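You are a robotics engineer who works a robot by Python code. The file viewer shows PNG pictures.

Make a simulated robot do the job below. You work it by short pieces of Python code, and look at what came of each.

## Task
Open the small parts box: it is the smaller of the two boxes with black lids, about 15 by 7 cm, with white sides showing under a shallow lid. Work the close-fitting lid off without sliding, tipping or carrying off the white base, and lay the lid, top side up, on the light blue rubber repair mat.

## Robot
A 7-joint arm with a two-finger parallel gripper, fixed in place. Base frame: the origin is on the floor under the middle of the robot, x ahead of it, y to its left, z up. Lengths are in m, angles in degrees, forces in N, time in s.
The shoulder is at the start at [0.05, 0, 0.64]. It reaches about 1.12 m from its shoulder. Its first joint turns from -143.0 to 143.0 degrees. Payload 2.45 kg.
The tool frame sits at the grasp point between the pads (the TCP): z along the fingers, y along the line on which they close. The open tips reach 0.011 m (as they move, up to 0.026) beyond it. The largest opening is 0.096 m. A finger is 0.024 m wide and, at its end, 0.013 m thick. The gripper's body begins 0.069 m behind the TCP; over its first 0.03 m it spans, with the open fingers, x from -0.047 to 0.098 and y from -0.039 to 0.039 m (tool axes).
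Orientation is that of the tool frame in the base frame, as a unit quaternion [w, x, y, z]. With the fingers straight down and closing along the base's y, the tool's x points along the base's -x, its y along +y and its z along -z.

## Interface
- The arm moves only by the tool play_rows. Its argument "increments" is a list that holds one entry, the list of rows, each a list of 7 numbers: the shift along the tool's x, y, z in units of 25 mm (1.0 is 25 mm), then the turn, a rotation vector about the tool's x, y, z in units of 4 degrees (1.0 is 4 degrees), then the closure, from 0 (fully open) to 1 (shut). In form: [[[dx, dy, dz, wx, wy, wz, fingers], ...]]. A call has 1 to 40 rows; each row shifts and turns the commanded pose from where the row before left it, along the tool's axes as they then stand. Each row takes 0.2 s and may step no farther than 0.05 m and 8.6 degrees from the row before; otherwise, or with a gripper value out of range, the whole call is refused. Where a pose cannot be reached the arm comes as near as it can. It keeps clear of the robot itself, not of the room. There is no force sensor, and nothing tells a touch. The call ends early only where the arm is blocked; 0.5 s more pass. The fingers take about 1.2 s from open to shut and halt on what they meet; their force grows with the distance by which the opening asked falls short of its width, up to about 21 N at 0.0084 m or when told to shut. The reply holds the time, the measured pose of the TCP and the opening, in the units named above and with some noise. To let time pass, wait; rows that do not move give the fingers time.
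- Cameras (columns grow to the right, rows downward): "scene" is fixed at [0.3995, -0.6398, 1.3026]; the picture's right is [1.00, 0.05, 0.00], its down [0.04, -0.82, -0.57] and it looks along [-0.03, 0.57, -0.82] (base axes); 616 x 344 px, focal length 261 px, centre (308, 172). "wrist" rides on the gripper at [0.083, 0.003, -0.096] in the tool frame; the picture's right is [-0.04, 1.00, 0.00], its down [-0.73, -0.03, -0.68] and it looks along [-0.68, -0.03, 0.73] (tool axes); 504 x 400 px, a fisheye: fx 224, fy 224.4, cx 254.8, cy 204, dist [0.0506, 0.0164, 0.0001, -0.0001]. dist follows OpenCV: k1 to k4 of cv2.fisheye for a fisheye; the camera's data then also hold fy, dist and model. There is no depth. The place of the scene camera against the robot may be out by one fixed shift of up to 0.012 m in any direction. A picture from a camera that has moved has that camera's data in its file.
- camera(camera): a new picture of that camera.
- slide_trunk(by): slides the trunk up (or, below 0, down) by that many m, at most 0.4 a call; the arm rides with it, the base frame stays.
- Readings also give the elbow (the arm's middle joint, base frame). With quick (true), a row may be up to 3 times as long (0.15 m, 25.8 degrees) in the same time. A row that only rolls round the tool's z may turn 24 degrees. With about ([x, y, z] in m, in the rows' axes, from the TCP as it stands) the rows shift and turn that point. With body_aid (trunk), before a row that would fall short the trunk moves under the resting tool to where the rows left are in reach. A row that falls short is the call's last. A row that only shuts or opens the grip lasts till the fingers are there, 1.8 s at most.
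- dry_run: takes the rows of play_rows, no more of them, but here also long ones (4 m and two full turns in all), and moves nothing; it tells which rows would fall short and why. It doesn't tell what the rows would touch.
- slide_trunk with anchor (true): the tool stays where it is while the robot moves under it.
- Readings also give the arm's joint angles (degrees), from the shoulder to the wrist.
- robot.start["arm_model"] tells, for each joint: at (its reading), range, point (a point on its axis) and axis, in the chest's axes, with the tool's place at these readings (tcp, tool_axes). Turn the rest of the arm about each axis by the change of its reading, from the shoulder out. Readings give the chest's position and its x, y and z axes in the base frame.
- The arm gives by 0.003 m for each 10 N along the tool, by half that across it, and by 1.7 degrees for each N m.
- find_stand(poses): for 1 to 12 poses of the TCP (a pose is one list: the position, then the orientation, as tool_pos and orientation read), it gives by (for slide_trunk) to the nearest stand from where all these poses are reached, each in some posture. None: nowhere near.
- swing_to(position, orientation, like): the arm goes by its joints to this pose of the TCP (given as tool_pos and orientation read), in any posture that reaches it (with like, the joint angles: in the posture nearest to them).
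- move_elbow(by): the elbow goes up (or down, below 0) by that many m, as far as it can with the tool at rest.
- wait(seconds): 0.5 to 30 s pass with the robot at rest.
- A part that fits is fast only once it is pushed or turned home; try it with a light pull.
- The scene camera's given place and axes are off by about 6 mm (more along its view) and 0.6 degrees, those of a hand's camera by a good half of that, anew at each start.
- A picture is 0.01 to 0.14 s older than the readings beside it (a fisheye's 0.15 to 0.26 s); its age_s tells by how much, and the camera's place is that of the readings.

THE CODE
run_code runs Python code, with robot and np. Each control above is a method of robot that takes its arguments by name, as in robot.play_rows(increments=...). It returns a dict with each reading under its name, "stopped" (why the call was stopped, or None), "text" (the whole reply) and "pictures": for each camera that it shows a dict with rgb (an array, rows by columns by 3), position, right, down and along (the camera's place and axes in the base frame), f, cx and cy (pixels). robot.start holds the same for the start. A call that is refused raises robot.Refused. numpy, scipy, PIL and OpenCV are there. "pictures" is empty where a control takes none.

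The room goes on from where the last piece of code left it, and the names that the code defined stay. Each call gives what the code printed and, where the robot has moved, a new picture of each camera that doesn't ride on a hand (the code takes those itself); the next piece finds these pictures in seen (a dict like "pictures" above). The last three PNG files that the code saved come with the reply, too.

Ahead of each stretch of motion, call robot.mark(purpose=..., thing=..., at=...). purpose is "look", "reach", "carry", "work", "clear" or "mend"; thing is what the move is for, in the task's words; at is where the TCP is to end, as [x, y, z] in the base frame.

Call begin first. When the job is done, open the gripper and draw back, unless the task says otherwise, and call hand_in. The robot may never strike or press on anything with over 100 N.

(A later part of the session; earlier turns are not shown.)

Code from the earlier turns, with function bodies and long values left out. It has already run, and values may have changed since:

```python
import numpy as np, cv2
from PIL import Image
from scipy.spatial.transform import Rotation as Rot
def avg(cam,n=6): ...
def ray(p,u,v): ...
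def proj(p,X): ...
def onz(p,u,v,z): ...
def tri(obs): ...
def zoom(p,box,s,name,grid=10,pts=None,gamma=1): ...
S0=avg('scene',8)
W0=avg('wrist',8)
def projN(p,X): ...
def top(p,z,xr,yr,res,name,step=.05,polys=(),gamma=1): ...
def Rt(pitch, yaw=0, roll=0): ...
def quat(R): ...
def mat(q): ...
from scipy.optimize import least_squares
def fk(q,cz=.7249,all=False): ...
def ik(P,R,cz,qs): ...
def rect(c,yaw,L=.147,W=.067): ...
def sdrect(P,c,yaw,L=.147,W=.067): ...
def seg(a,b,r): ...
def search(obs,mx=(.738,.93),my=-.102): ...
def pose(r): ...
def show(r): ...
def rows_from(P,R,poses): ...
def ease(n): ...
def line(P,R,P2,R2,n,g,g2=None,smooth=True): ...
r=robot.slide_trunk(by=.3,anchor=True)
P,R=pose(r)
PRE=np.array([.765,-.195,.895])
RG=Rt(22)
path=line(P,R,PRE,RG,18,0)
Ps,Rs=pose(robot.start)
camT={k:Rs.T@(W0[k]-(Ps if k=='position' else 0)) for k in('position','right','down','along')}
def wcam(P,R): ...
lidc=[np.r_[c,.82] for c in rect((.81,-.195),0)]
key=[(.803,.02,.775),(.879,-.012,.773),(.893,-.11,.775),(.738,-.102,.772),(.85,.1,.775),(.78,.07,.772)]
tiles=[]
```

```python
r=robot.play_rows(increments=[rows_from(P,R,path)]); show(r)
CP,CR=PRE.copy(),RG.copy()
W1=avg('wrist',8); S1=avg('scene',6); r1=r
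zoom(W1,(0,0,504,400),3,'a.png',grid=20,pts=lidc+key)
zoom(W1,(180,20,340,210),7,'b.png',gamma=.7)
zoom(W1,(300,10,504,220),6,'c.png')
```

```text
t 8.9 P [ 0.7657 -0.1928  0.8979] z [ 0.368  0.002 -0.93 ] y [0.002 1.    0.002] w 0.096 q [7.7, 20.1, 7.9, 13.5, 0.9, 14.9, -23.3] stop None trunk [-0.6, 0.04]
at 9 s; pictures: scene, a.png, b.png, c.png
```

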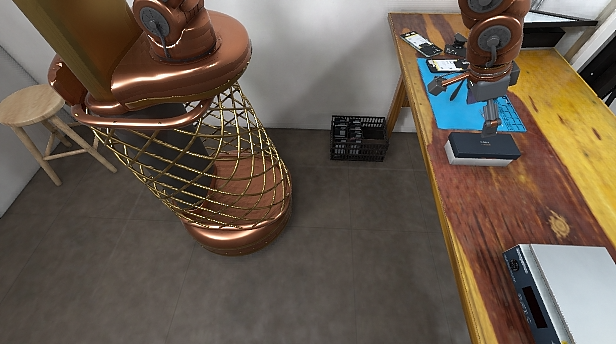

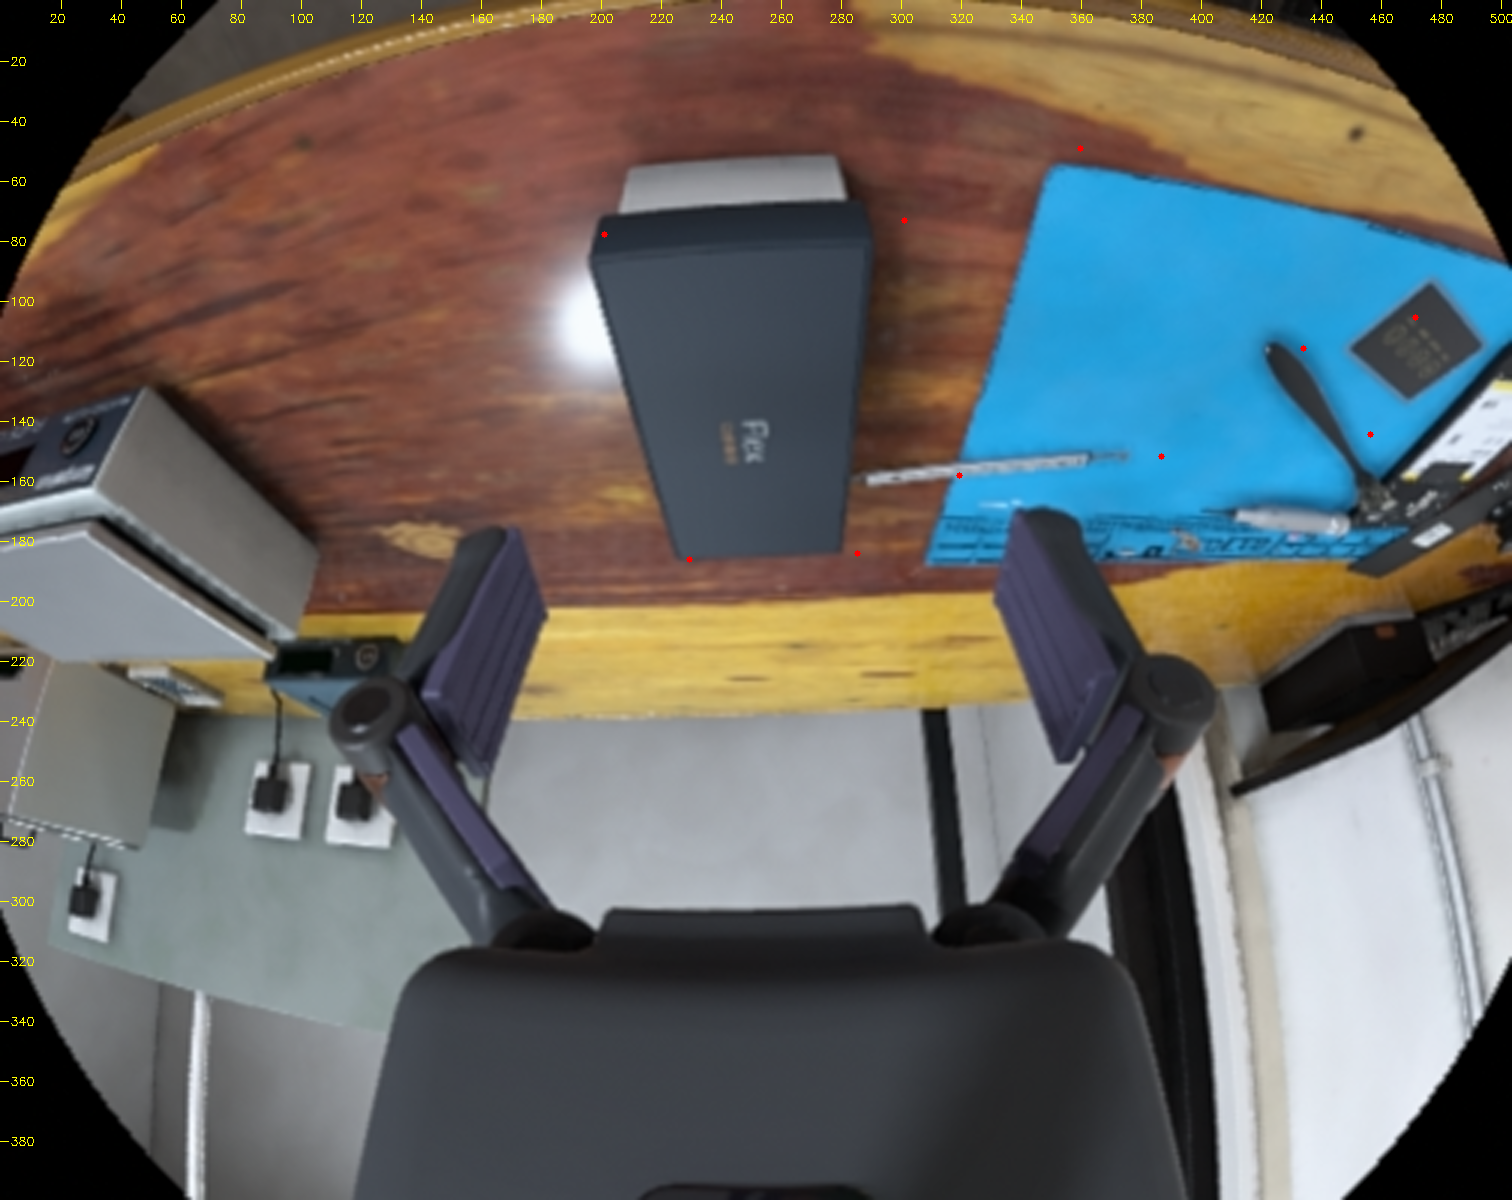

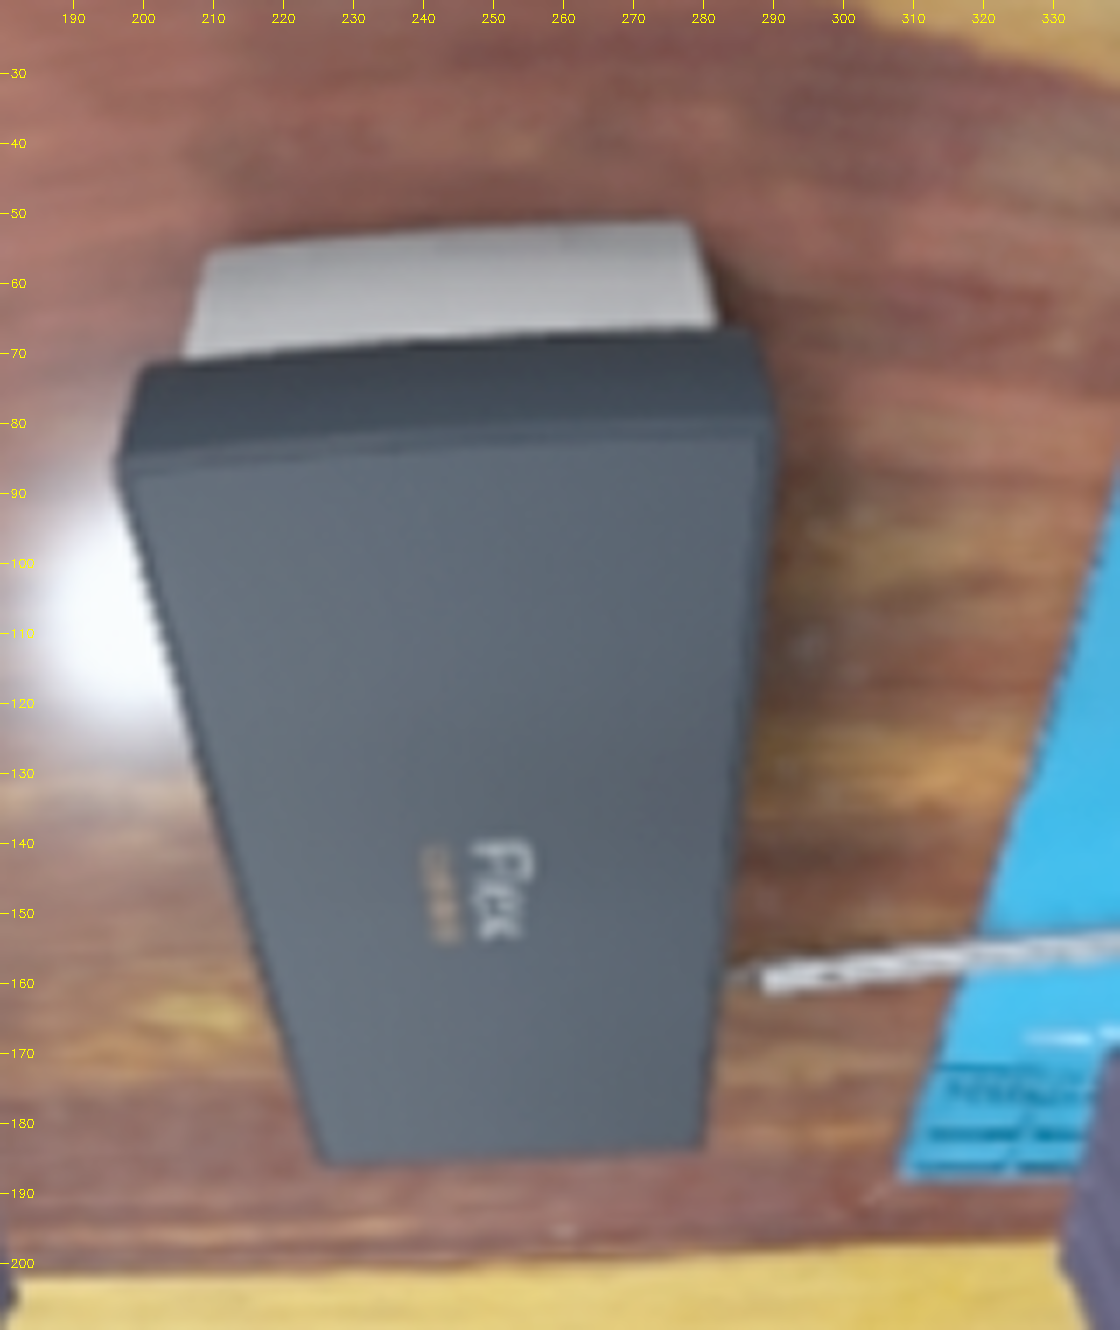

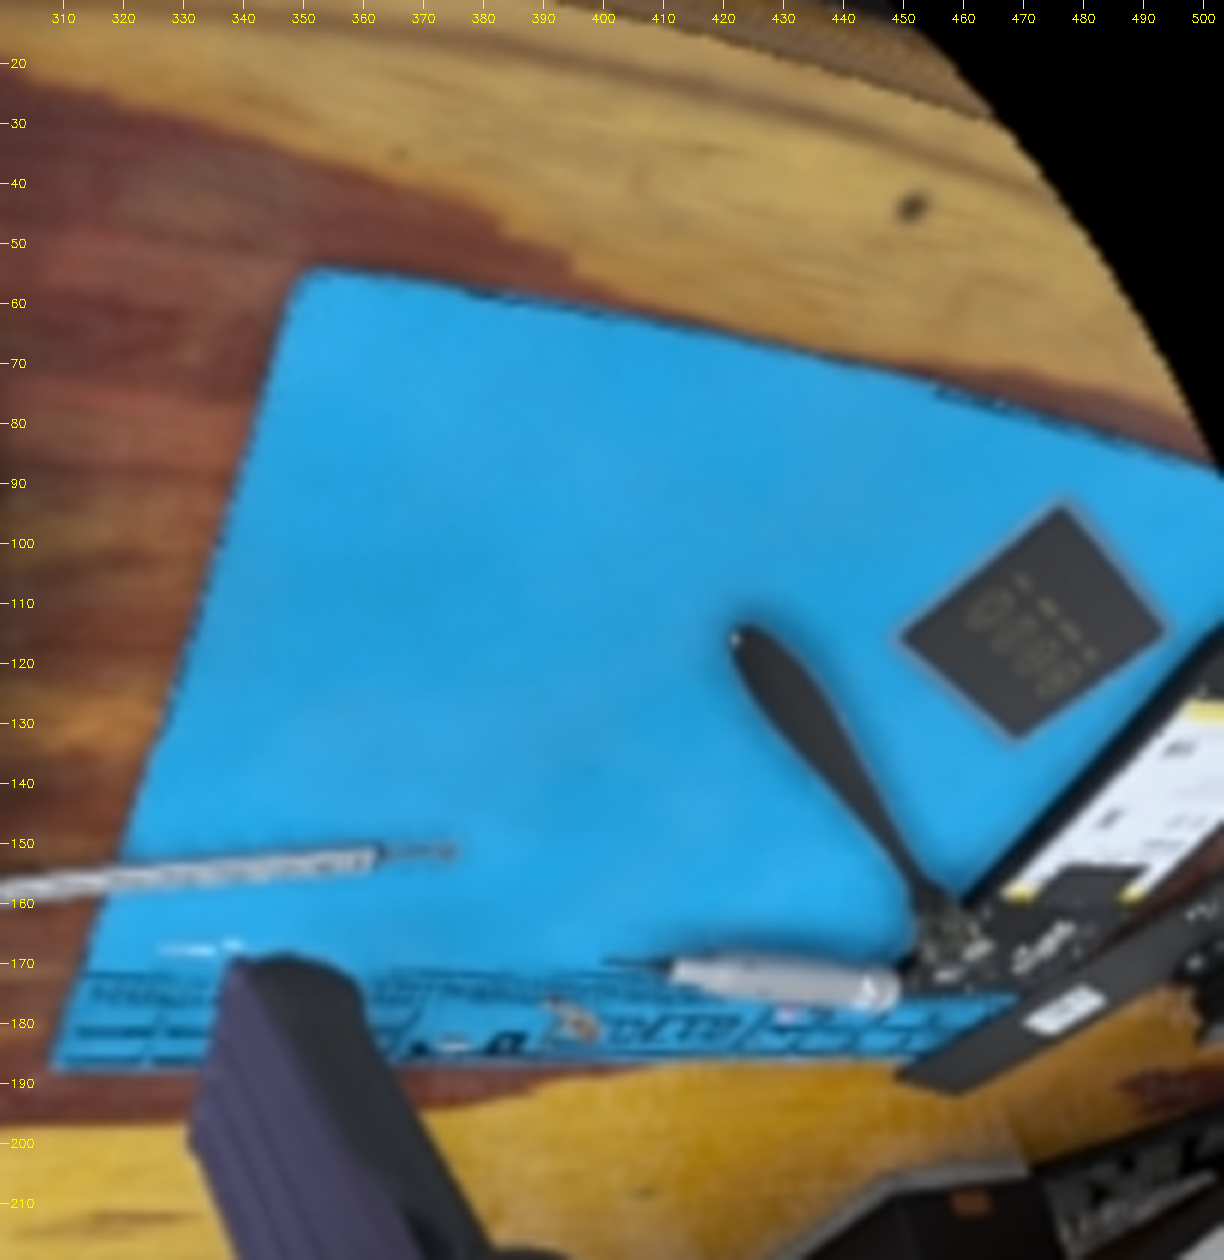

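```python
rc=robot.camera(camera='wrist'); print(rc['text'])
def campose(W):
    # tool pose from camera data
    Rc=np.c_[W['right'],W['down'],W['along']]; Rct=np.c_[camT['right'],camT['down'],camT['along']]
    R=Rot.from_matrix(Rc@Rct.T).as_matrix(); return W['position']-R@camT['position'],R
print(campose(W1), campose(W0))
zoom(W1,(120,160,200,270),10,'a.png',gamma=.6)
zoom(W1,(320,155,410,265),10,'b.png',gamma=.6)
zoom(S1,(420,50,540,175),10,'c.png',gamma=.7,pts=[campose(W1)[0]+campose(W1)[1]@np.array([sx*.012,sy*.048,.011]) for sx in(-1,1) for sy in(-1,1)]+[W1['position']])
```

```text
taken
(array([ 0.76538971, -0.1955757 ,  0.8968807 ]), array([[-0.92948186,  0.00134544,  0.36886538],
       [ 0.00235495,  0.99999461,  0.00228659],
       [-0.36886032,  0.002994  , -0.92948002]])) (array([ 0.3107, -0.373 ,  0.9724]), array([[-1.00000000e+00, -1.06972526e-16, -8.43947218e-18],
       [-1.06972526e-16,  1.00000000e+00, -3.61270641e-17],
       [ 8.43947218e-18, -3.61270641e-17, -1.00000000e+00]]))
at 9 s; pictures: a.png, b.png, c.png
```

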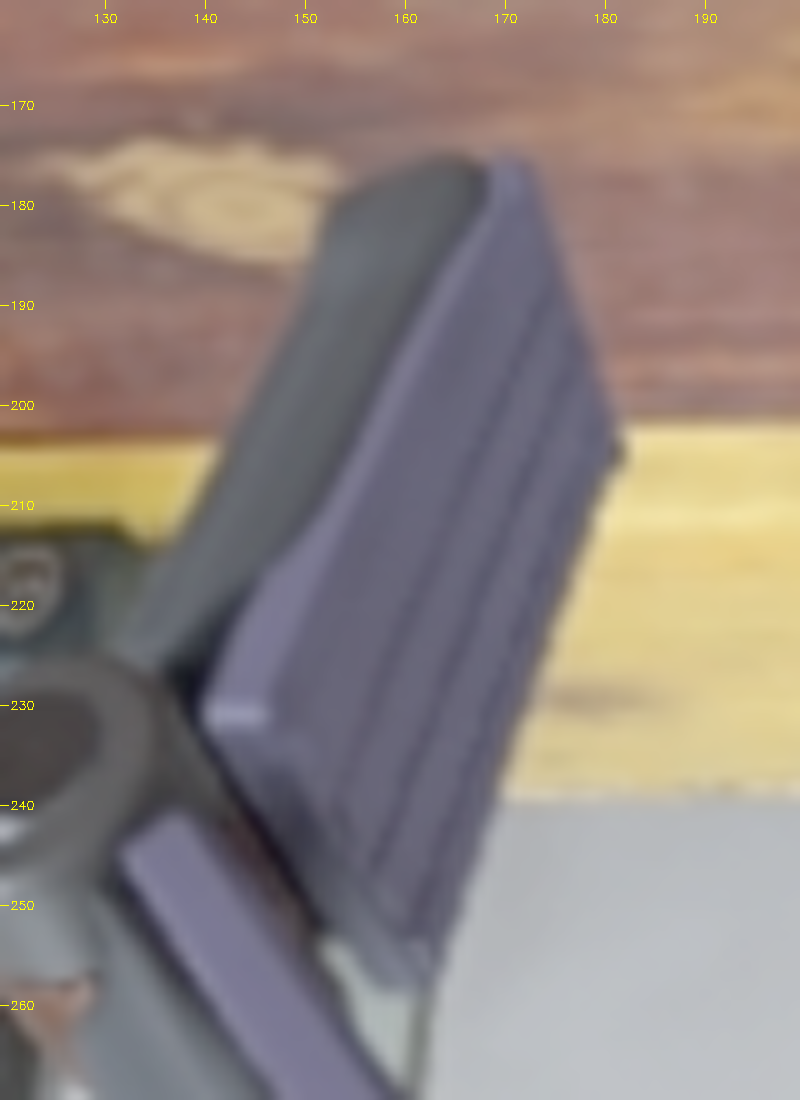

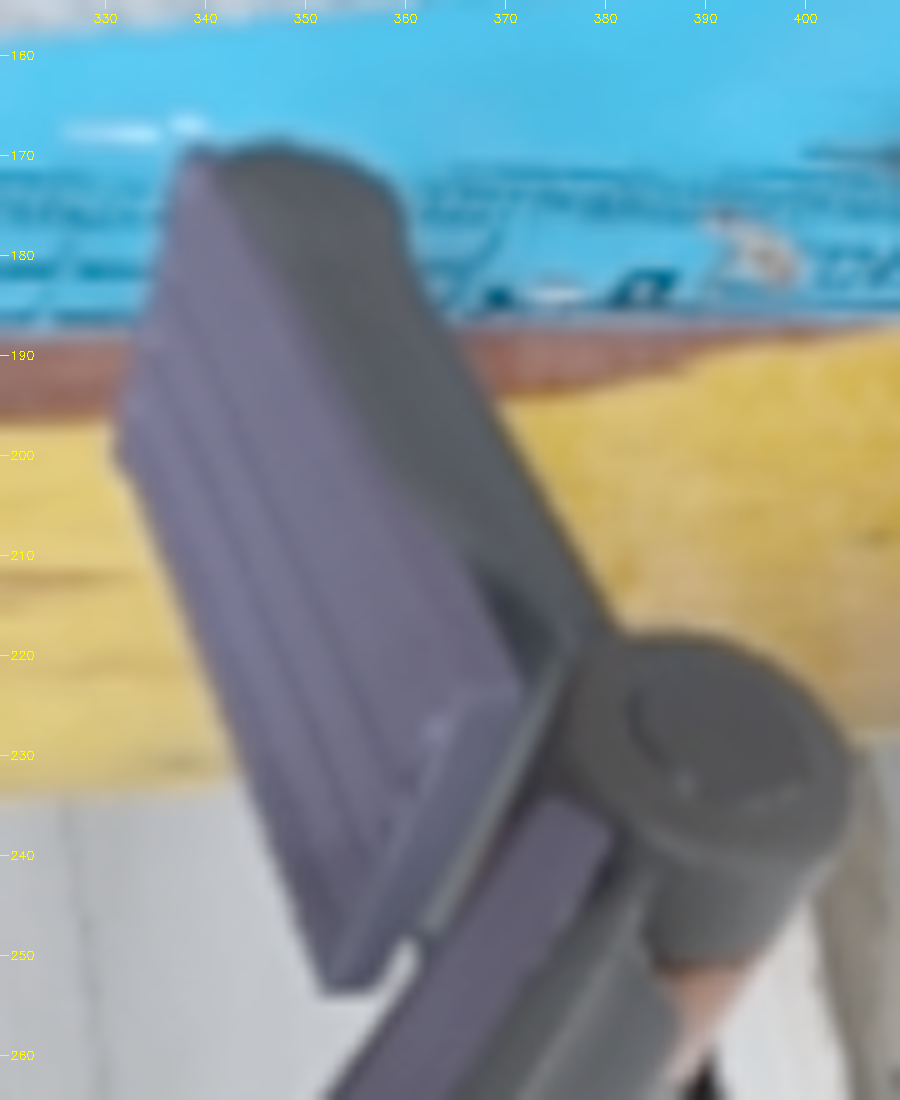

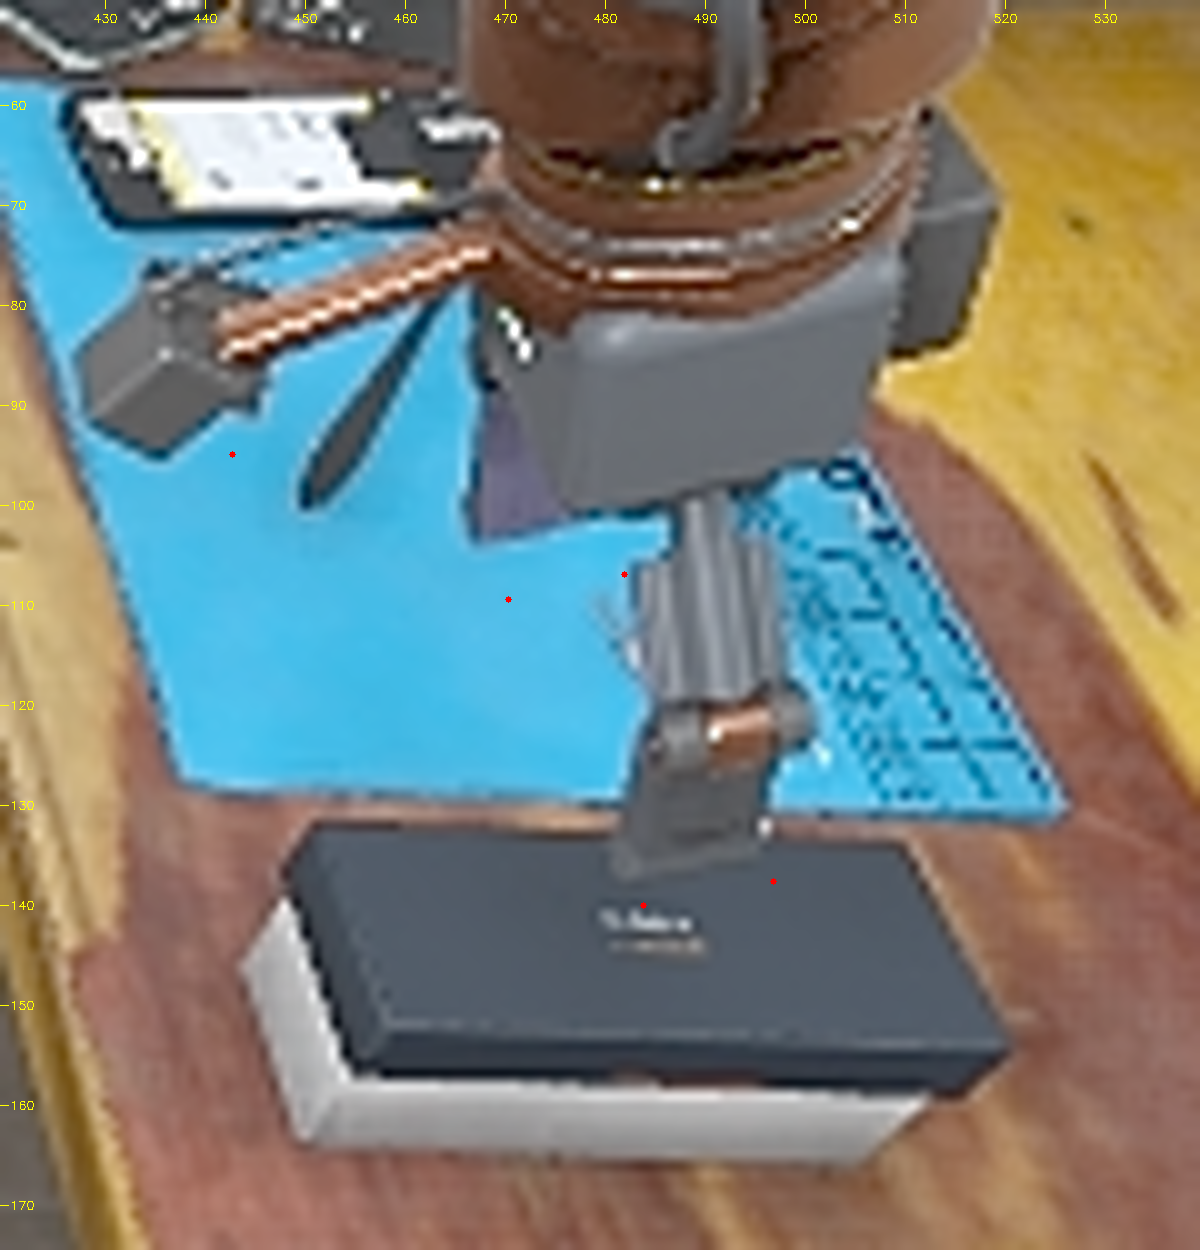

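```python
W1b=avg('wrist',8)
print(campose(W1b)[0], np.abs(W1b['rgb'].astype(int)-W1['rgb']).mean())
g=lambda W:cv2.cvtColor(W['rgb'],cv2.COLOR_RGB2GRAY).astype(np.float32)
print(cv2.phaseCorrelate(g(W1)[20:160,100:460],g(W1b)[20:160,100:460]))
def adj(p,d,tool=False):
    q=dict(p)
    if tool:
        P,R=campose(p); dp=R@d[:3]; Rr=Rot.from_rotvec(R@d[3:6]).as_matrix()
    else:
        dp=d[:3]; Rr=Rot.from_rotvec(d[3:6]).as_matrix()
    q['position']=p['position']+dp
    for k in('right','down','along'): q[k]=Rr@p[k]
    return q
def boxpts(b):
    cx,cy,yaw,zt,H,D,L,Wd,l,w=b
    e=np.array([np.cos(yaw),np.sin(yaw),0]);n=np.array([-e[1],e[0],0]);c=np.array([cx,cy,0]);o={}
    for sx,a in((-1,'n'),(1,'f')):
        for sy,bb in((-1,'r'),(1,'l')):
            o['T'+a+bb]=c+sx*L/2*e+sy*Wd/2*n+[0,0,zt+H]
            o['M'+a+bb]=c+sx*L/2*e+sy*Wd/2*n+[0,0,zt+H-D]
            o['B'+a+bb]=c+sx*l/2*e+sy*w/2*n+[0,0,zt]
    return o
OB=[('S0','Tnl',450.7,131.7),('S0','Tfl',510,133.6),('S0','Tfr',521,154),('S0','Tnr',458.3,152),('S0','Mnr',454.5,157.3),('S0','Mfr',515.5,159.3),('S0','Mnl',447.5,137),('S0','Bnl',443.5,146),('S0','Bnr',449.8,164),('S0','Bfr',505.5,165.7),
('W0','Bnr',314,266.7),('W0','Bnl',335.8,265),('W0','Mnr',314.8,277.8),
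('W1','Bnr',209,55.3),('W1','Bnl',278,51),('W1','Mnr',199.5,72),('W1','Mnl',287,66.5),('W1','Tnr',195.8,85.5),('W1','Tnl',290.7,80),('W1','Tfr',225,186.3),('W1','Tfl',280.2,183.7)]
FP={'chip1':[('S0',430.7,87.3),('W0',410,261),('W1',476.7,92)],'chip2':[('S0',445,91.3),('W0',399,269),('W1',448,115.7)],'chip3':[('S0',448.2,79),('W0',411,270.3),('W1',469,133.7)],'chip4':[('S0',434.5,75.3),('W0',421.5,263),('W1',495,114.7)],
'brush':[('S0',450,100.3),('W0',386,272),('W1',422,114.5)],'matnr':[('S0',437.8,128.3),('W1',350,53.3)],'matfr':[('S0',526.8,131.7),('W1',307.5,188)],'knot':[('S0',420.3,103.5),('W1',451.5,44)],'scal':[('S0',479.3,109.3),('W1',375.5,151.3)]}
V={'S0':S0,'W0':W0,'W1':W1}
TP=[('W1',(.012,-.048,.011),172.5,175),('W1',(-.012,-.048,.011),182.2,204.5),('W1',(.012,.048,.011),337.3,169.5),('W1',(-.012,.048,.011),330.6,199.5)]
SP=[('W1',(.012,.048,.011),467,103.7),('W1',(.012,-.056,.011),481,137.3),('W1',(-.012,-.056,.011),495.5,134.3)]
def solve(verbose=True):
    names=list(FP)
    x0=np.r_[np.zeros(12),[.81,-.2,0,.77,.05,.02,.147,.067,.14,.06],np.concatenate([tri([(V[v],u,w) for v,u,w in FP[n]])[0] for n in names])]
    def f(x,rep=False):
        C={k:adj(p,x[:6]) if k[0]=='S' else adj(p,x[6:12],True) for k,p in V.items()}
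        B=boxpts(x[12:22]);res=[];lab=[]
        for v,n,u,w in OB: res+=list((proj(C[v],B[n])-[u,w])/.6);lab.append((v,n))
        for i,n in enumerate(names):
            for v,u,w in FP[n]: res+=list((proj(C[v],x[22+3*i:25+3*i])-[u,w])/.7);lab.append((v,n))
        for v,t,u,w in TP:
            P,R=campose(V[v]);res+=list((proj(C[v],P+R@np.array(t))-[u,w])/1.2);lab.append((v,t))
        for v,t,u,w in SP:
            P,R=campose(V[v]);res+=list((proj(C['S0'],P+R@np.array(t))-[u,w])/1.);lab.append(('S',t))
        if rep:
            for l,e in zip(lab,np.reshape(res,(-1,2))): print(l,e.round(1),end='; ')
        res+=list(x[:3]/.009)+list(x[3:6]/np.radians(.6))+list(x[6:9]/.003)+list(x[9:12]/np.radians(.4))
        return np.array(res)
    s=least_squares(f,x0,x_scale=.001); x=s.x
    if verbose: f(x,True)
    sd=np.sqrt(np.diag(np.linalg.inv(s.jac.T@s.jac)))
    print('\nscene',x[:3].round(4),np.degrees(x[3:6]).round(2),'wrist',x[6:9].round(4),np.degrees(x[9:12]).round(2))
    print('box',x[12:22].round(4),'\nsd',sd[12:22].round(4))
    for i,n in enumerate(names): print(n,x[22+3*i:25+3*i].round(4))
    return x
X=solve()
```

```text
[ 0.76538971 -0.1955757   0.8968807 ] 0.7808234126984127
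((-0.004919492727907482, 0.0002886624732951759), 1.0025666264840114)
('S0', 'Tnl') [ 0.4 -0.5]; ('S0', 'Tfl') [-0.6 -0.4]; ('S0', 'Tfr') [-0.   0.7]; ('S0', 'Tnr') [0.4 0.4]; ('S0', 'Mnr') [ 0.5 -0.2]; ('S0', 'Mfr') [0.3 0.1]; ('S0', 'Mnl') [ 0.1 -0.7]; ('S0', 'Bnl') [ 0.3 -0.1]; ('S0', 'Bnr') [-0.3  0.1]; ('S0', 'Bfr') [-0.1  0.7]; ('W0', 'Bnr') [0.1 0.6]; ('W0', 'Bnl') [-0.1  0.6]; ('W0', 'Mnr') [ 0.3 -0.7]; ('W1', 'Bnr') [ 0.5 -0.2]; ('W1', 'Bnl') [ 0.4 -0.2]; ('W1', 'Mnr') [-0.3 -0.2]; ('W1', 'Mnl') [ 0.2 -0.2]; ('W1', 'Tnr') [-0.2  0.4]; ('W1', 'Tnl') [-0.6 -0.2]; ('W1', 'Tfr') [ 0.7 -0.3]; ('W1', 'Tfl') [-0.4  0.3]; ('S0', 'chip1') [-0.8  0.3]; ('W0', 'chip1') [-1.1 -0.7]; ('W1', 'chip1') [0.3 0.6]; ('S0', 'chip2') [0.6 0.3]; ('W0', 'chip2') [-0.6 -0.3]; ('W1', 'chip2') [ 0.5 -0.1]; ('S0', 'chip3') [ 0.4 -0.4]; ('W0', 'chip3') [0.7 0.8]; ('W1', 'chip3') [-0.4 -0.7]; ('S0', 'chip4') [-0.7 -0.4]; ('W0', 'chip4') [0.3 0.5]; ('W1', 'chip4') [-0.5 -0. ]; ('S0', 'brush') [0.2 0.2]; ('W0', 'brush') [-0.1  0. ]; ('W1', 'brush') [ 0.2 -0. ]; ('S0', 'matnr') [-0.2 -0. ]; ('W1', 'matnr') [-0.   0.1]; ('S0', 'matfr') [ 0.2 -0.3]; ('W1', 'matfr') [-0.1 -0.2]; ('S0', 'knot') [-0.  -0.1]; ('W1', 'knot') [-0.  0.]; ('S0', 'scal') [ 0.  -0.1]; ('W1', 'scal') [-0. -0.]; ('W1', (0.012, -0.048, 0.011)) [0.2 0.3]; ('W1', (-0.012, -0.048, 0.011)) [0.5 0.5]; ('W1', (0.012, 0.048, 0.011)) [-0.4 -0.6]; ('W1', (-0.012, 0.048, 0.011)) [-0.5  0.2]; ('S', (0.012, 0.048, 0.011)) [-0.2  0.7]; ('S', (0.012, -0.056, 0.011)) [ 0.3 -0.3]; ('S', (-0.012, -0.056, 0.011)) [-1.2  0.2]; 
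scene [ 0.0026 -0.0104 -0.0029] [-0.12 -0.05 -0.34] wrist [ 0.0004 -0.0007  0.0026] [-0.18 -0.04  0.3 ]
box [ 0.8215 -0.2019 -0.0011  0.7581  0.0527  0.0194  0.1478  0.0687  0.1417
  0.0613] 
sd [0.0014 0.0006 0.0034 0.0016 0.001  0.0007 0.0013 0.0006 0.0018 0.0008]
chip1 [0.7689 0.0788 0.7591]
chip2 [0.8143 0.0619 0.758 ]
chip3 [0.8406 0.128  0.7594]
chip4 [0.7951 0.1435 0.7613]
brush [0.8136 0.0116 0.7635]
matnr [ 0.7504 -0.1043  0.7575]
matfr [ 0.9973 -0.1087  0.7608]
knot [ 0.7205 -0.0023  0.7599]
scal [ 0.8926 -0.0225  0.7616]
at 9 s; pictures: none, as the robot has not moved
```

```python
cW=lambda W:adj(W,X[6:12],True); cS=lambda S:adj(S,X[:6])
top(cW(W1),.7615,(.72,1.02),(-.18,.16),.0003,'a.png',step=.02);
top(cS(S0),.7615,(.72,1.02),(-.18,.16),.0003,'b.png',step=.02);
```

```text
at 9 s; pictures: a.png, b.png
```

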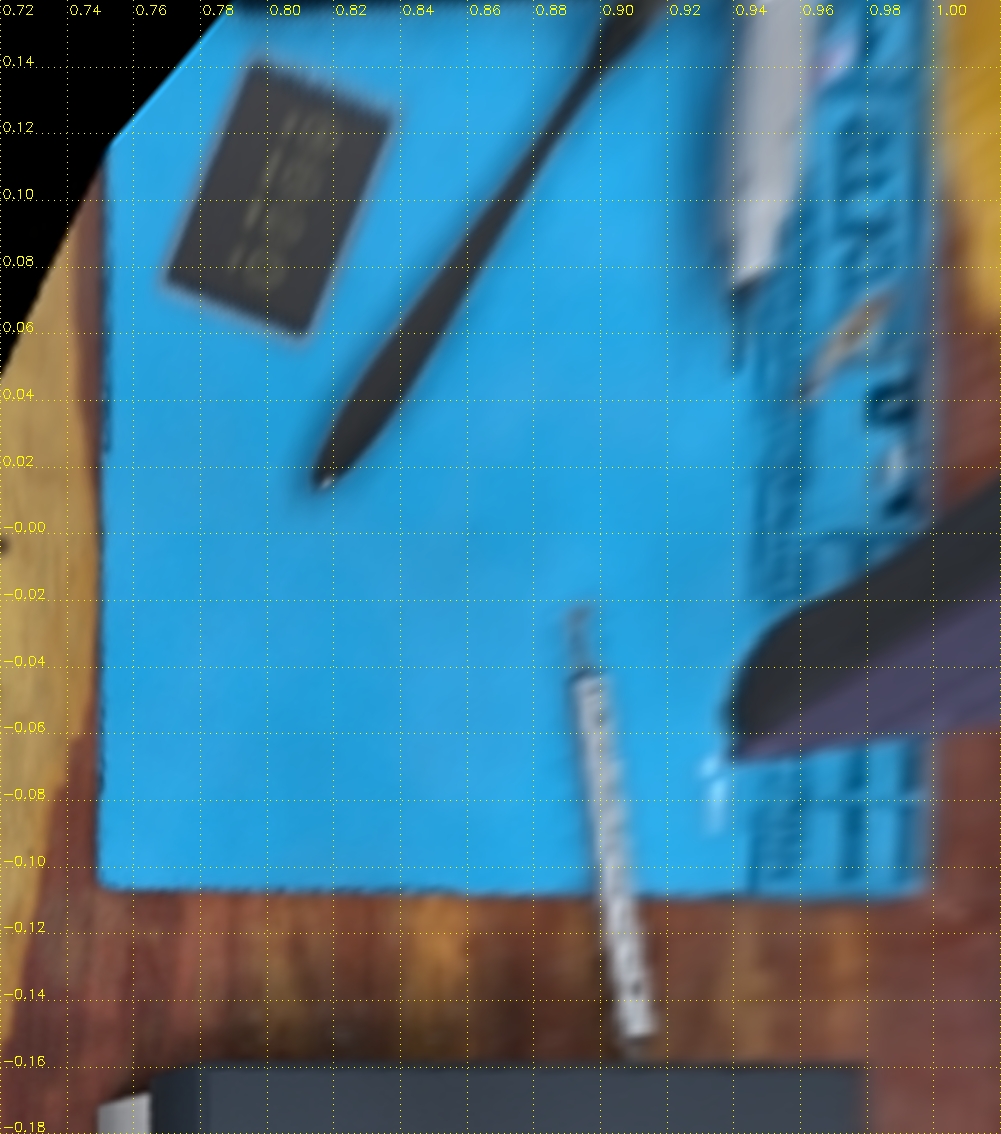

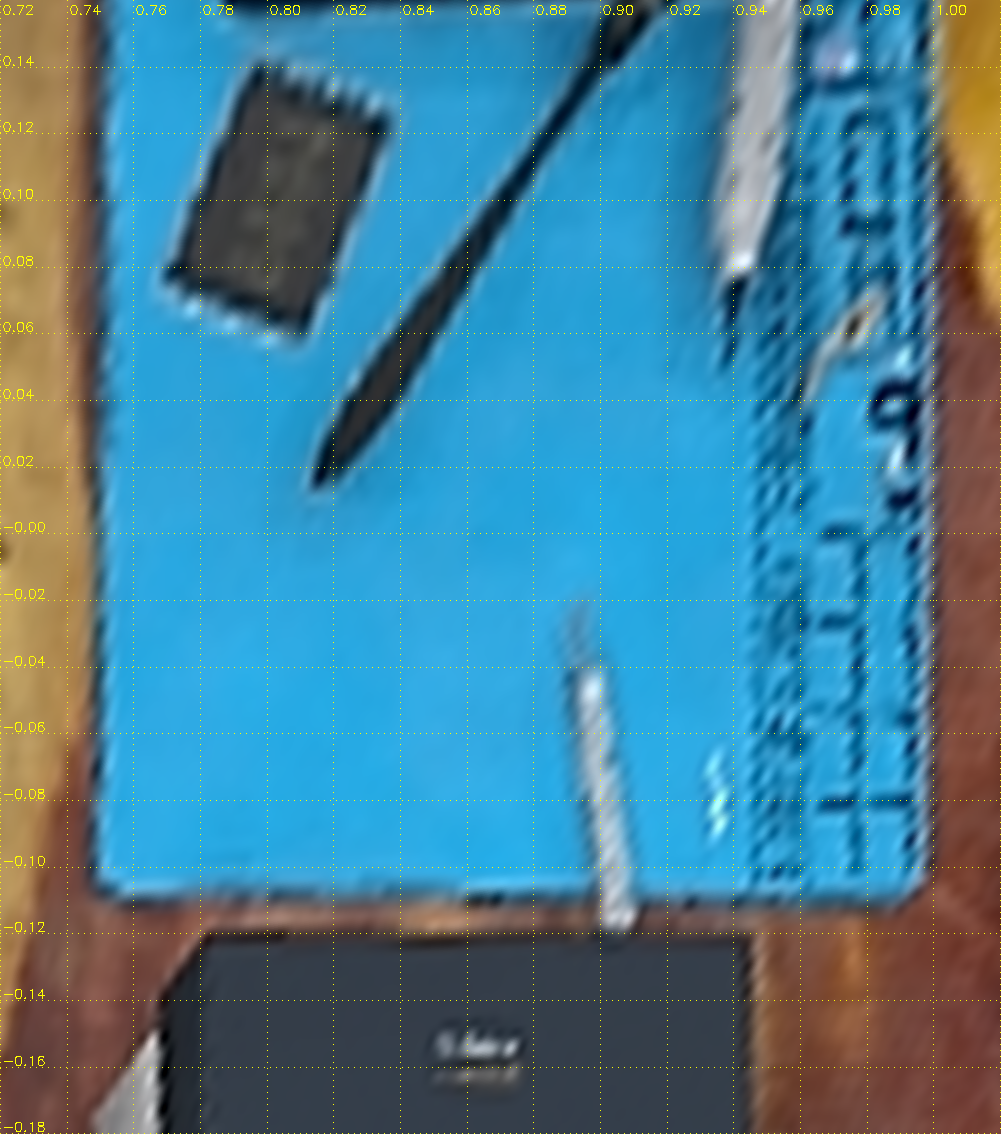

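```python
def now():
    return campose(robot.camera(camera='wrist')['pictures']['wrist'])
P,R=now()
G=np.array([.805,-.202,.818]); UP=G+[0,0,.045]; PL=np.array([.830,-.0346,.789])
test=line(P,R,G,RG,5,0)+line(G,RG,UP,RG,3,0)+line(UP,RG,PL+[0,0,.06],Rt(22,50),12,0)+line(PL+[0,0,.06],Rt(22,50),PL,Rt(22,50),4,0)
print(robot.dry_run(increments=[rows_from(P,R,test)])['text'])
robot.mark(purpose='reach',thing='lid of the small parts box',at=G.tolist())
A=np.array([.800,-.202,.833])
r=robot.play_rows(increments=[rows_from(P,R,line(P,R,A,RG,7,0,.1))]); show(r)
W2=avg('wrist',6); S2=avg('scene',6); print(campose(W2))
B=boxpts(X[12:22])
zoom(cW(W2),(110,40,410,290),5,'a.png',pts=list(B.values()),gamma=.7)
zoom(cS(S2),(430,80,550,180),11,'b.png',gamma=.7)
```

```text
every row is in reach
t 10.6 P [ 0.8007 -0.201   0.8346] z [ 0.381  0.002 -0.925] y [-0.002  1.     0.002] w 0.0868 q [6.3, 24.2, 8.2, 10.1, 5.3, 15.3, -25.9] stop None trunk [-0.6, 0.04]
(array([ 0.80137822, -0.20072584,  0.83471329]), array([[-9.25763837e-01, -1.11505182e-03,  3.78100614e-01],
       [-7.17356437e-04,  9.99999031e-01,  1.19266692e-03],
       [-3.78101578e-01,  8.32894991e-04, -9.25763740e-01]]))
at 11 s; pictures: scene, a.png, b.png
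```

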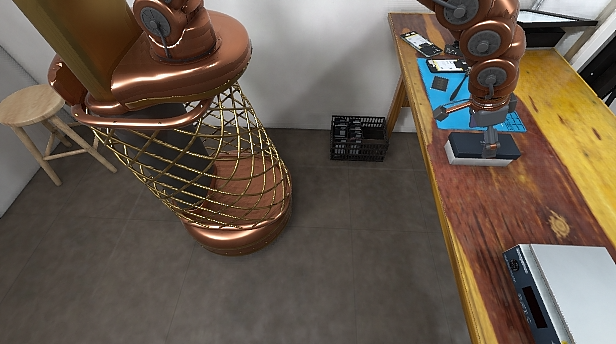

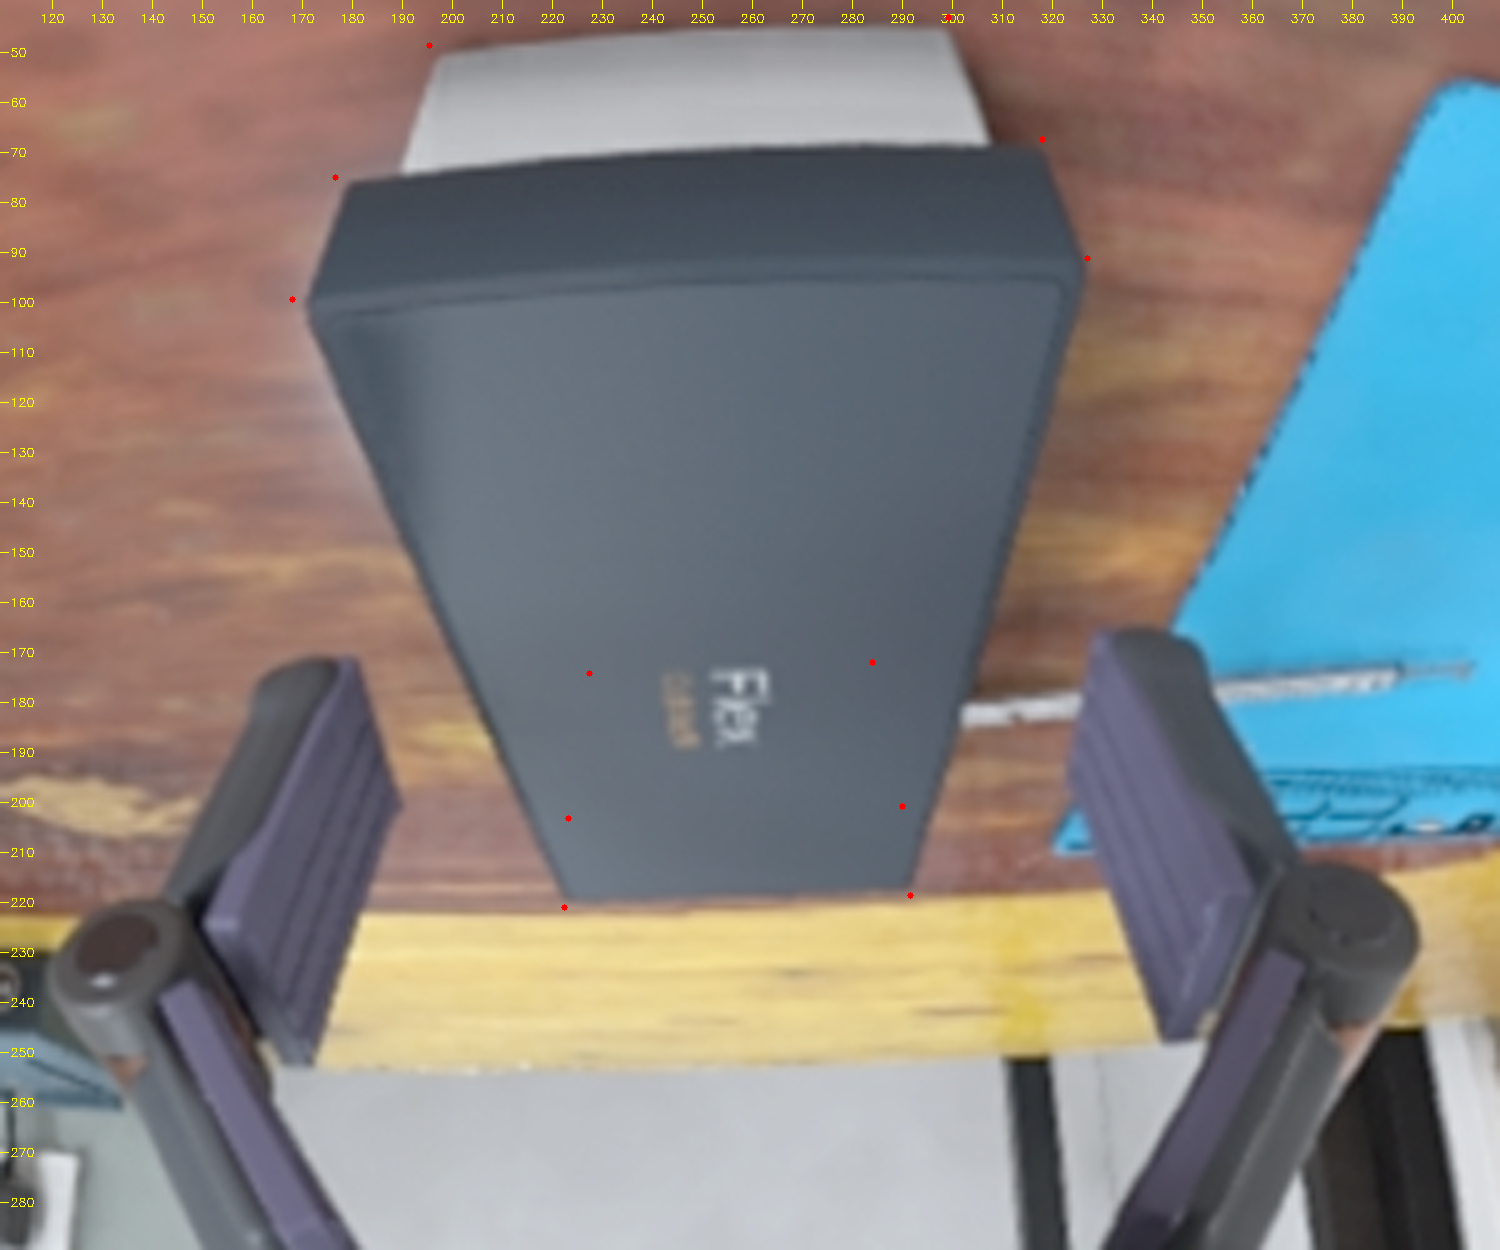

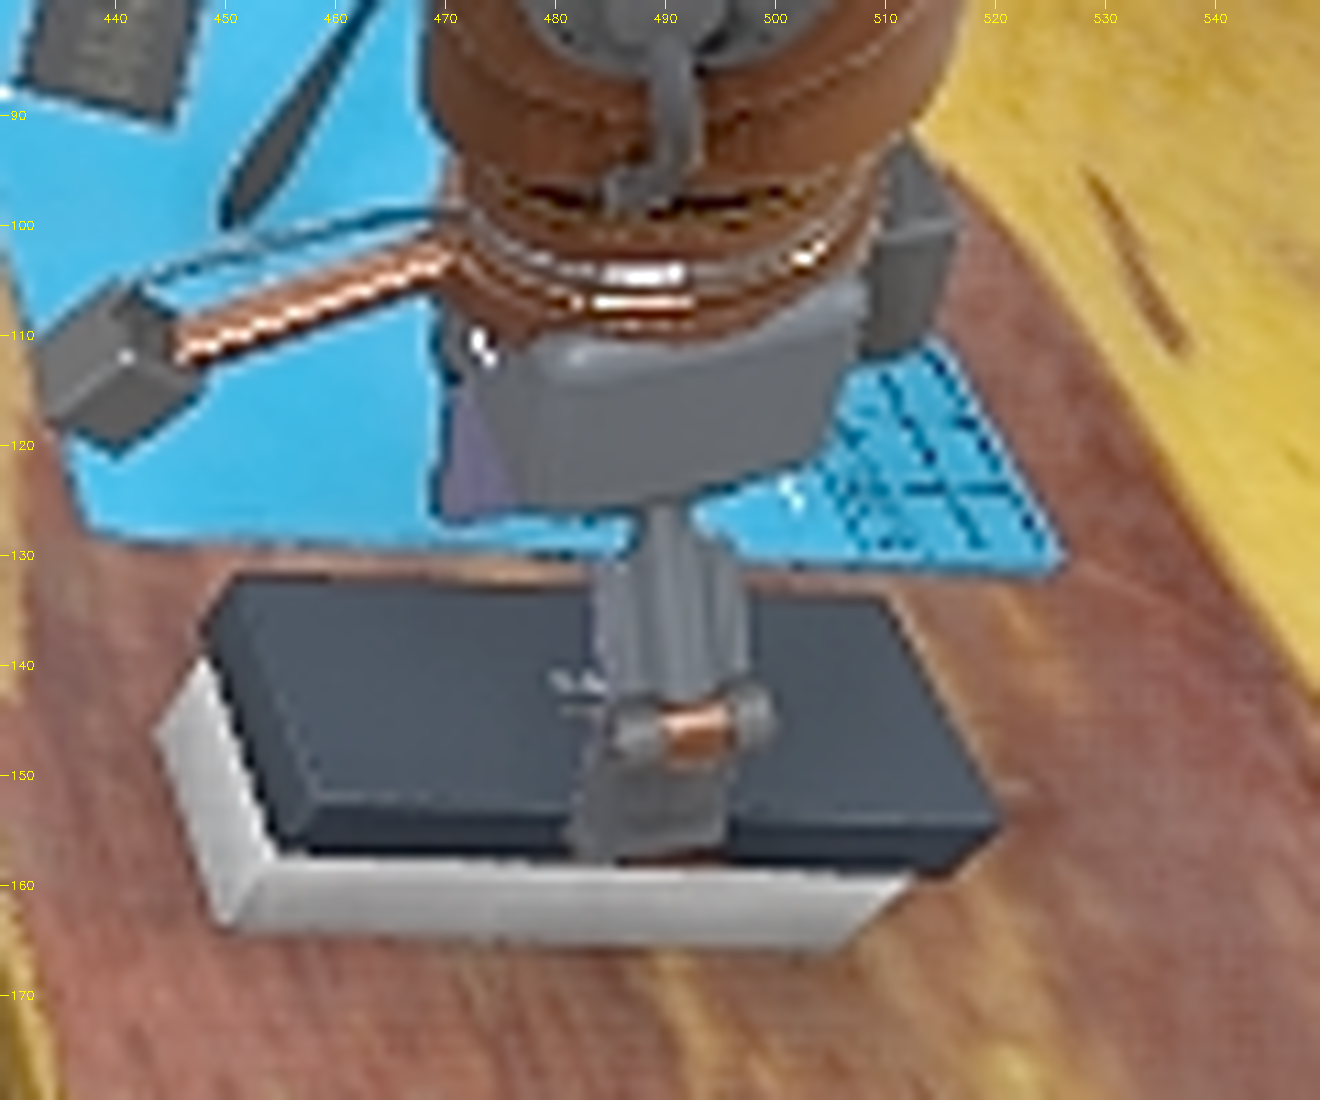

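```python
V['W2']=W2
OB+=[('W2','Bnr',197.3,51),('W2','Bnl',299.2,44.7),('W2','Mnr',179,76.3),('W2','Mnl',318,69.3),('W2','Tnr',170.5,100),('W2','Tnl',327,92.3),('W2','Tfr',223,220),('W2','Tfl',291.5,217.3)]
FP['matnr'].append(('W2',397.5,55.3)); FP['matfr'].append(('W2',319.7,210.5)); FP['scal'].append(('W2',404.5,173.3))
TP+=[('W2',(.012,-.0434,.0148),180.8,171.3),('W2',(-.012,-.0434,.0148),190,200.3),('W2',(.012,.0434,.0148),328.7,166),('W2',(-.012,.0434,.0148),322.3,195.5)]
SP+=[('W2',(.012,.0434,.0148),469.5,127.3),('W2',(.012,-.0514,.0148),481,158),('W2',(-.012,-.0514,.0148),495,155.7)]
def solve():
    names=list(FP); ws=[k for k in V if k[0]=='W']; n0=22+3*len(names)
    x0=np.r_[np.zeros(12),[.81,-.2,0,.77,.05,.02,.147,.067,.14,.06],np.concatenate([tri([(V[v],u,w) for v,u,w in FP[n]])[0] for n in names]),np.zeros(6*len(ws))]
    def f(x,rep=False):
        C={'S0':adj(S0,x[:6])};T={}
        for i,k in enumerate(ws):
            d=x[n0+6*i:n0+6*i+6];P,R=campose(V[k]);T[k]=(P+d[:3],Rot.from_rotvec(d[3:]).as_matrix()@R);C[k]=adj(wcam(*T[k]),x[6:12],True)
        B=boxpts(x[12:22]);res=[];lab=[]
        for v,n,u,w in OB: res+=list((proj(C[v],B[n])-[u,w])/.6);lab.append((v,n))
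        for i,n in enumerate(names):
            for v,u,w in FP[n]: res+=list((proj(C[v],x[22+3*i:25+3*i])-[u,w])/.7);lab.append((v,n))
        for v,t,u,w in TP:
            P,R=T[v];res+=list((proj(C[v],P+R@np.array(t))-[u,w])/1.2);lab.append((v,t))
        for v,t,u,w in SP:
            P,R=T[v];res+=list((proj(C['S0'],P+R@np.array(t))-[u,w])/1.);lab.append(('S',t))
        if rep:
            for l,e in zip(lab,np.reshape(res,(-1,2))):
                if np.abs(e).max()>.9: print(l,e.round(1),end='; ')
            return C,T
        res+=list(x[:3]/.009)+list(x[3:6]/np.radians(.6))+list(x[6:9]/.003)+list(x[9:12]/np.radians(.4))
        res+=list(x[n0:]/np.tile([.0006]*3+[np.radians(.12)]*3,len(ws)))
        return np.array(res)
    s=least_squares(f,x0,x_scale=.001); x=s.x
    C,T=f(x,True)
    sd=np.sqrt(np.diag(np.linalg.inv(s.jac.T@s.jac)))
    print('\nscene',x[:3].round(4),np.degrees(x[3:6]).round(2),'wrist',x[6:9].round(4),np.degrees(x[9:12]).round(2))
    print('box',x[12:22].round(4),'\nsd',sd[12:22].round(4))
    for i,n in enumerate(names): print(n,x[22+3*i:25+3*i].round(4))
    for k in ws: print(k,T[k][0].round(4),campose(V[k])[0].round(4))
    return x,C,T
X,C,T=solve()
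```

```text
('S0', 'Tfr') [-0.1  1.1]; ('W0', 'Mnr') [ 0.3 -0.9]; ('W2', 'Bnr') [-0.2 -1.1]; ('W2', 'Tfl') [0.4 0.9]; ('W0', 'chip1') [-1.1 -0.7]; ('W1', 'matnr') [-0.1  1.1]; ('S', (-0.012, -0.056, 0.011)) [-1.3  0.2]; ('S', (0.012, -0.0514, 0.0148)) [ 1.  -1.3]; ('S', (-0.012, -0.0514, 0.0148)) [-1.1 -1.1]; 
scene [ 0.004  -0.0097 -0.0041] [-0.12 -0.09 -0.3 ] wrist [ 0.0002 -0.0007  0.0028] [-0.18 -0.05  0.26]
box [ 8.226e-01 -2.015e-01 -5.000e-04  7.575e-01  5.220e-02  1.910e-02
  1.478e-01  6.880e-02  1.414e-01  6.110e-02] 
sd [0.0012 0.0006 0.0034 0.0013 0.001  0.0004 0.0011 0.0005 0.0015 0.0006]
chip1 [0.7695 0.0787 0.759 ]
chip2 [0.8147 0.0618 0.758 ]
chip3 [0.8409 0.1277 0.7595]
chip4 [0.7955 0.1432 0.7613]
brush [0.8141 0.0116 0.7635]
matnr [ 0.753  -0.1029  0.7551]
matfr [ 0.9982 -0.108   0.7604]
knot [ 0.7213 -0.0019  0.7595]
scal [ 0.8938 -0.0214  0.7607]
W0 [ 0.3108 -0.373   0.9724] [ 0.3107 -0.373   0.9724]
W1 [ 0.766  -0.1953  0.8966] [ 0.7654 -0.1956  0.8969]
W2 [ 0.8007 -0.2009  0.835 ] [ 0.8014 -0.2007  0.8347]
at 11 s; pictures: none, as the robot has not moved
```

```python
P,R=T['W2']
G=np.array([.806,-.2015,.8175]); GC=1-.0645/.096
pth=line(P,R,G,RG,4,.1,.2)+[(G,RG,.24),(G,RG,.28),(G,RG,GC),(G,RG,GC)]
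r=robot.play_rows(increments=[rows_from(P,R,pth)]); show(r)
W3=avg('wrist',6); S3=avg('scene',6); print(campose(W3))
B=boxpts(X[12:22])
zoom(cW(W3),(110,30,410,290),5,'a.png',pts=list(B.values()),gamma=.7)
zoom(cS(S3),(430,80,550,180),11,'b.png',gamma=.7)
```

```text
t 12.8 P [ 0.8057 -0.2012  0.8168] z [ 0.379 -0.007 -0.925] y [-0.002  1.    -0.009] w 0.0701 q [6.2, 25.2, 8.0, 9.4, 5.7, 15.2, -25.9] stop None trunk [-0.6, 0.04]
(array([ 0.80713595, -0.2017569 ,  0.81546706]), array([[-0.92604783, -0.00141043,  0.37740355],
       [-0.00468698,  0.99995888, -0.00776358],
       [-0.37737708, -0.00895833, -0.92601636]]))
at 13 s; pictures: scene, a.png, b.png
```

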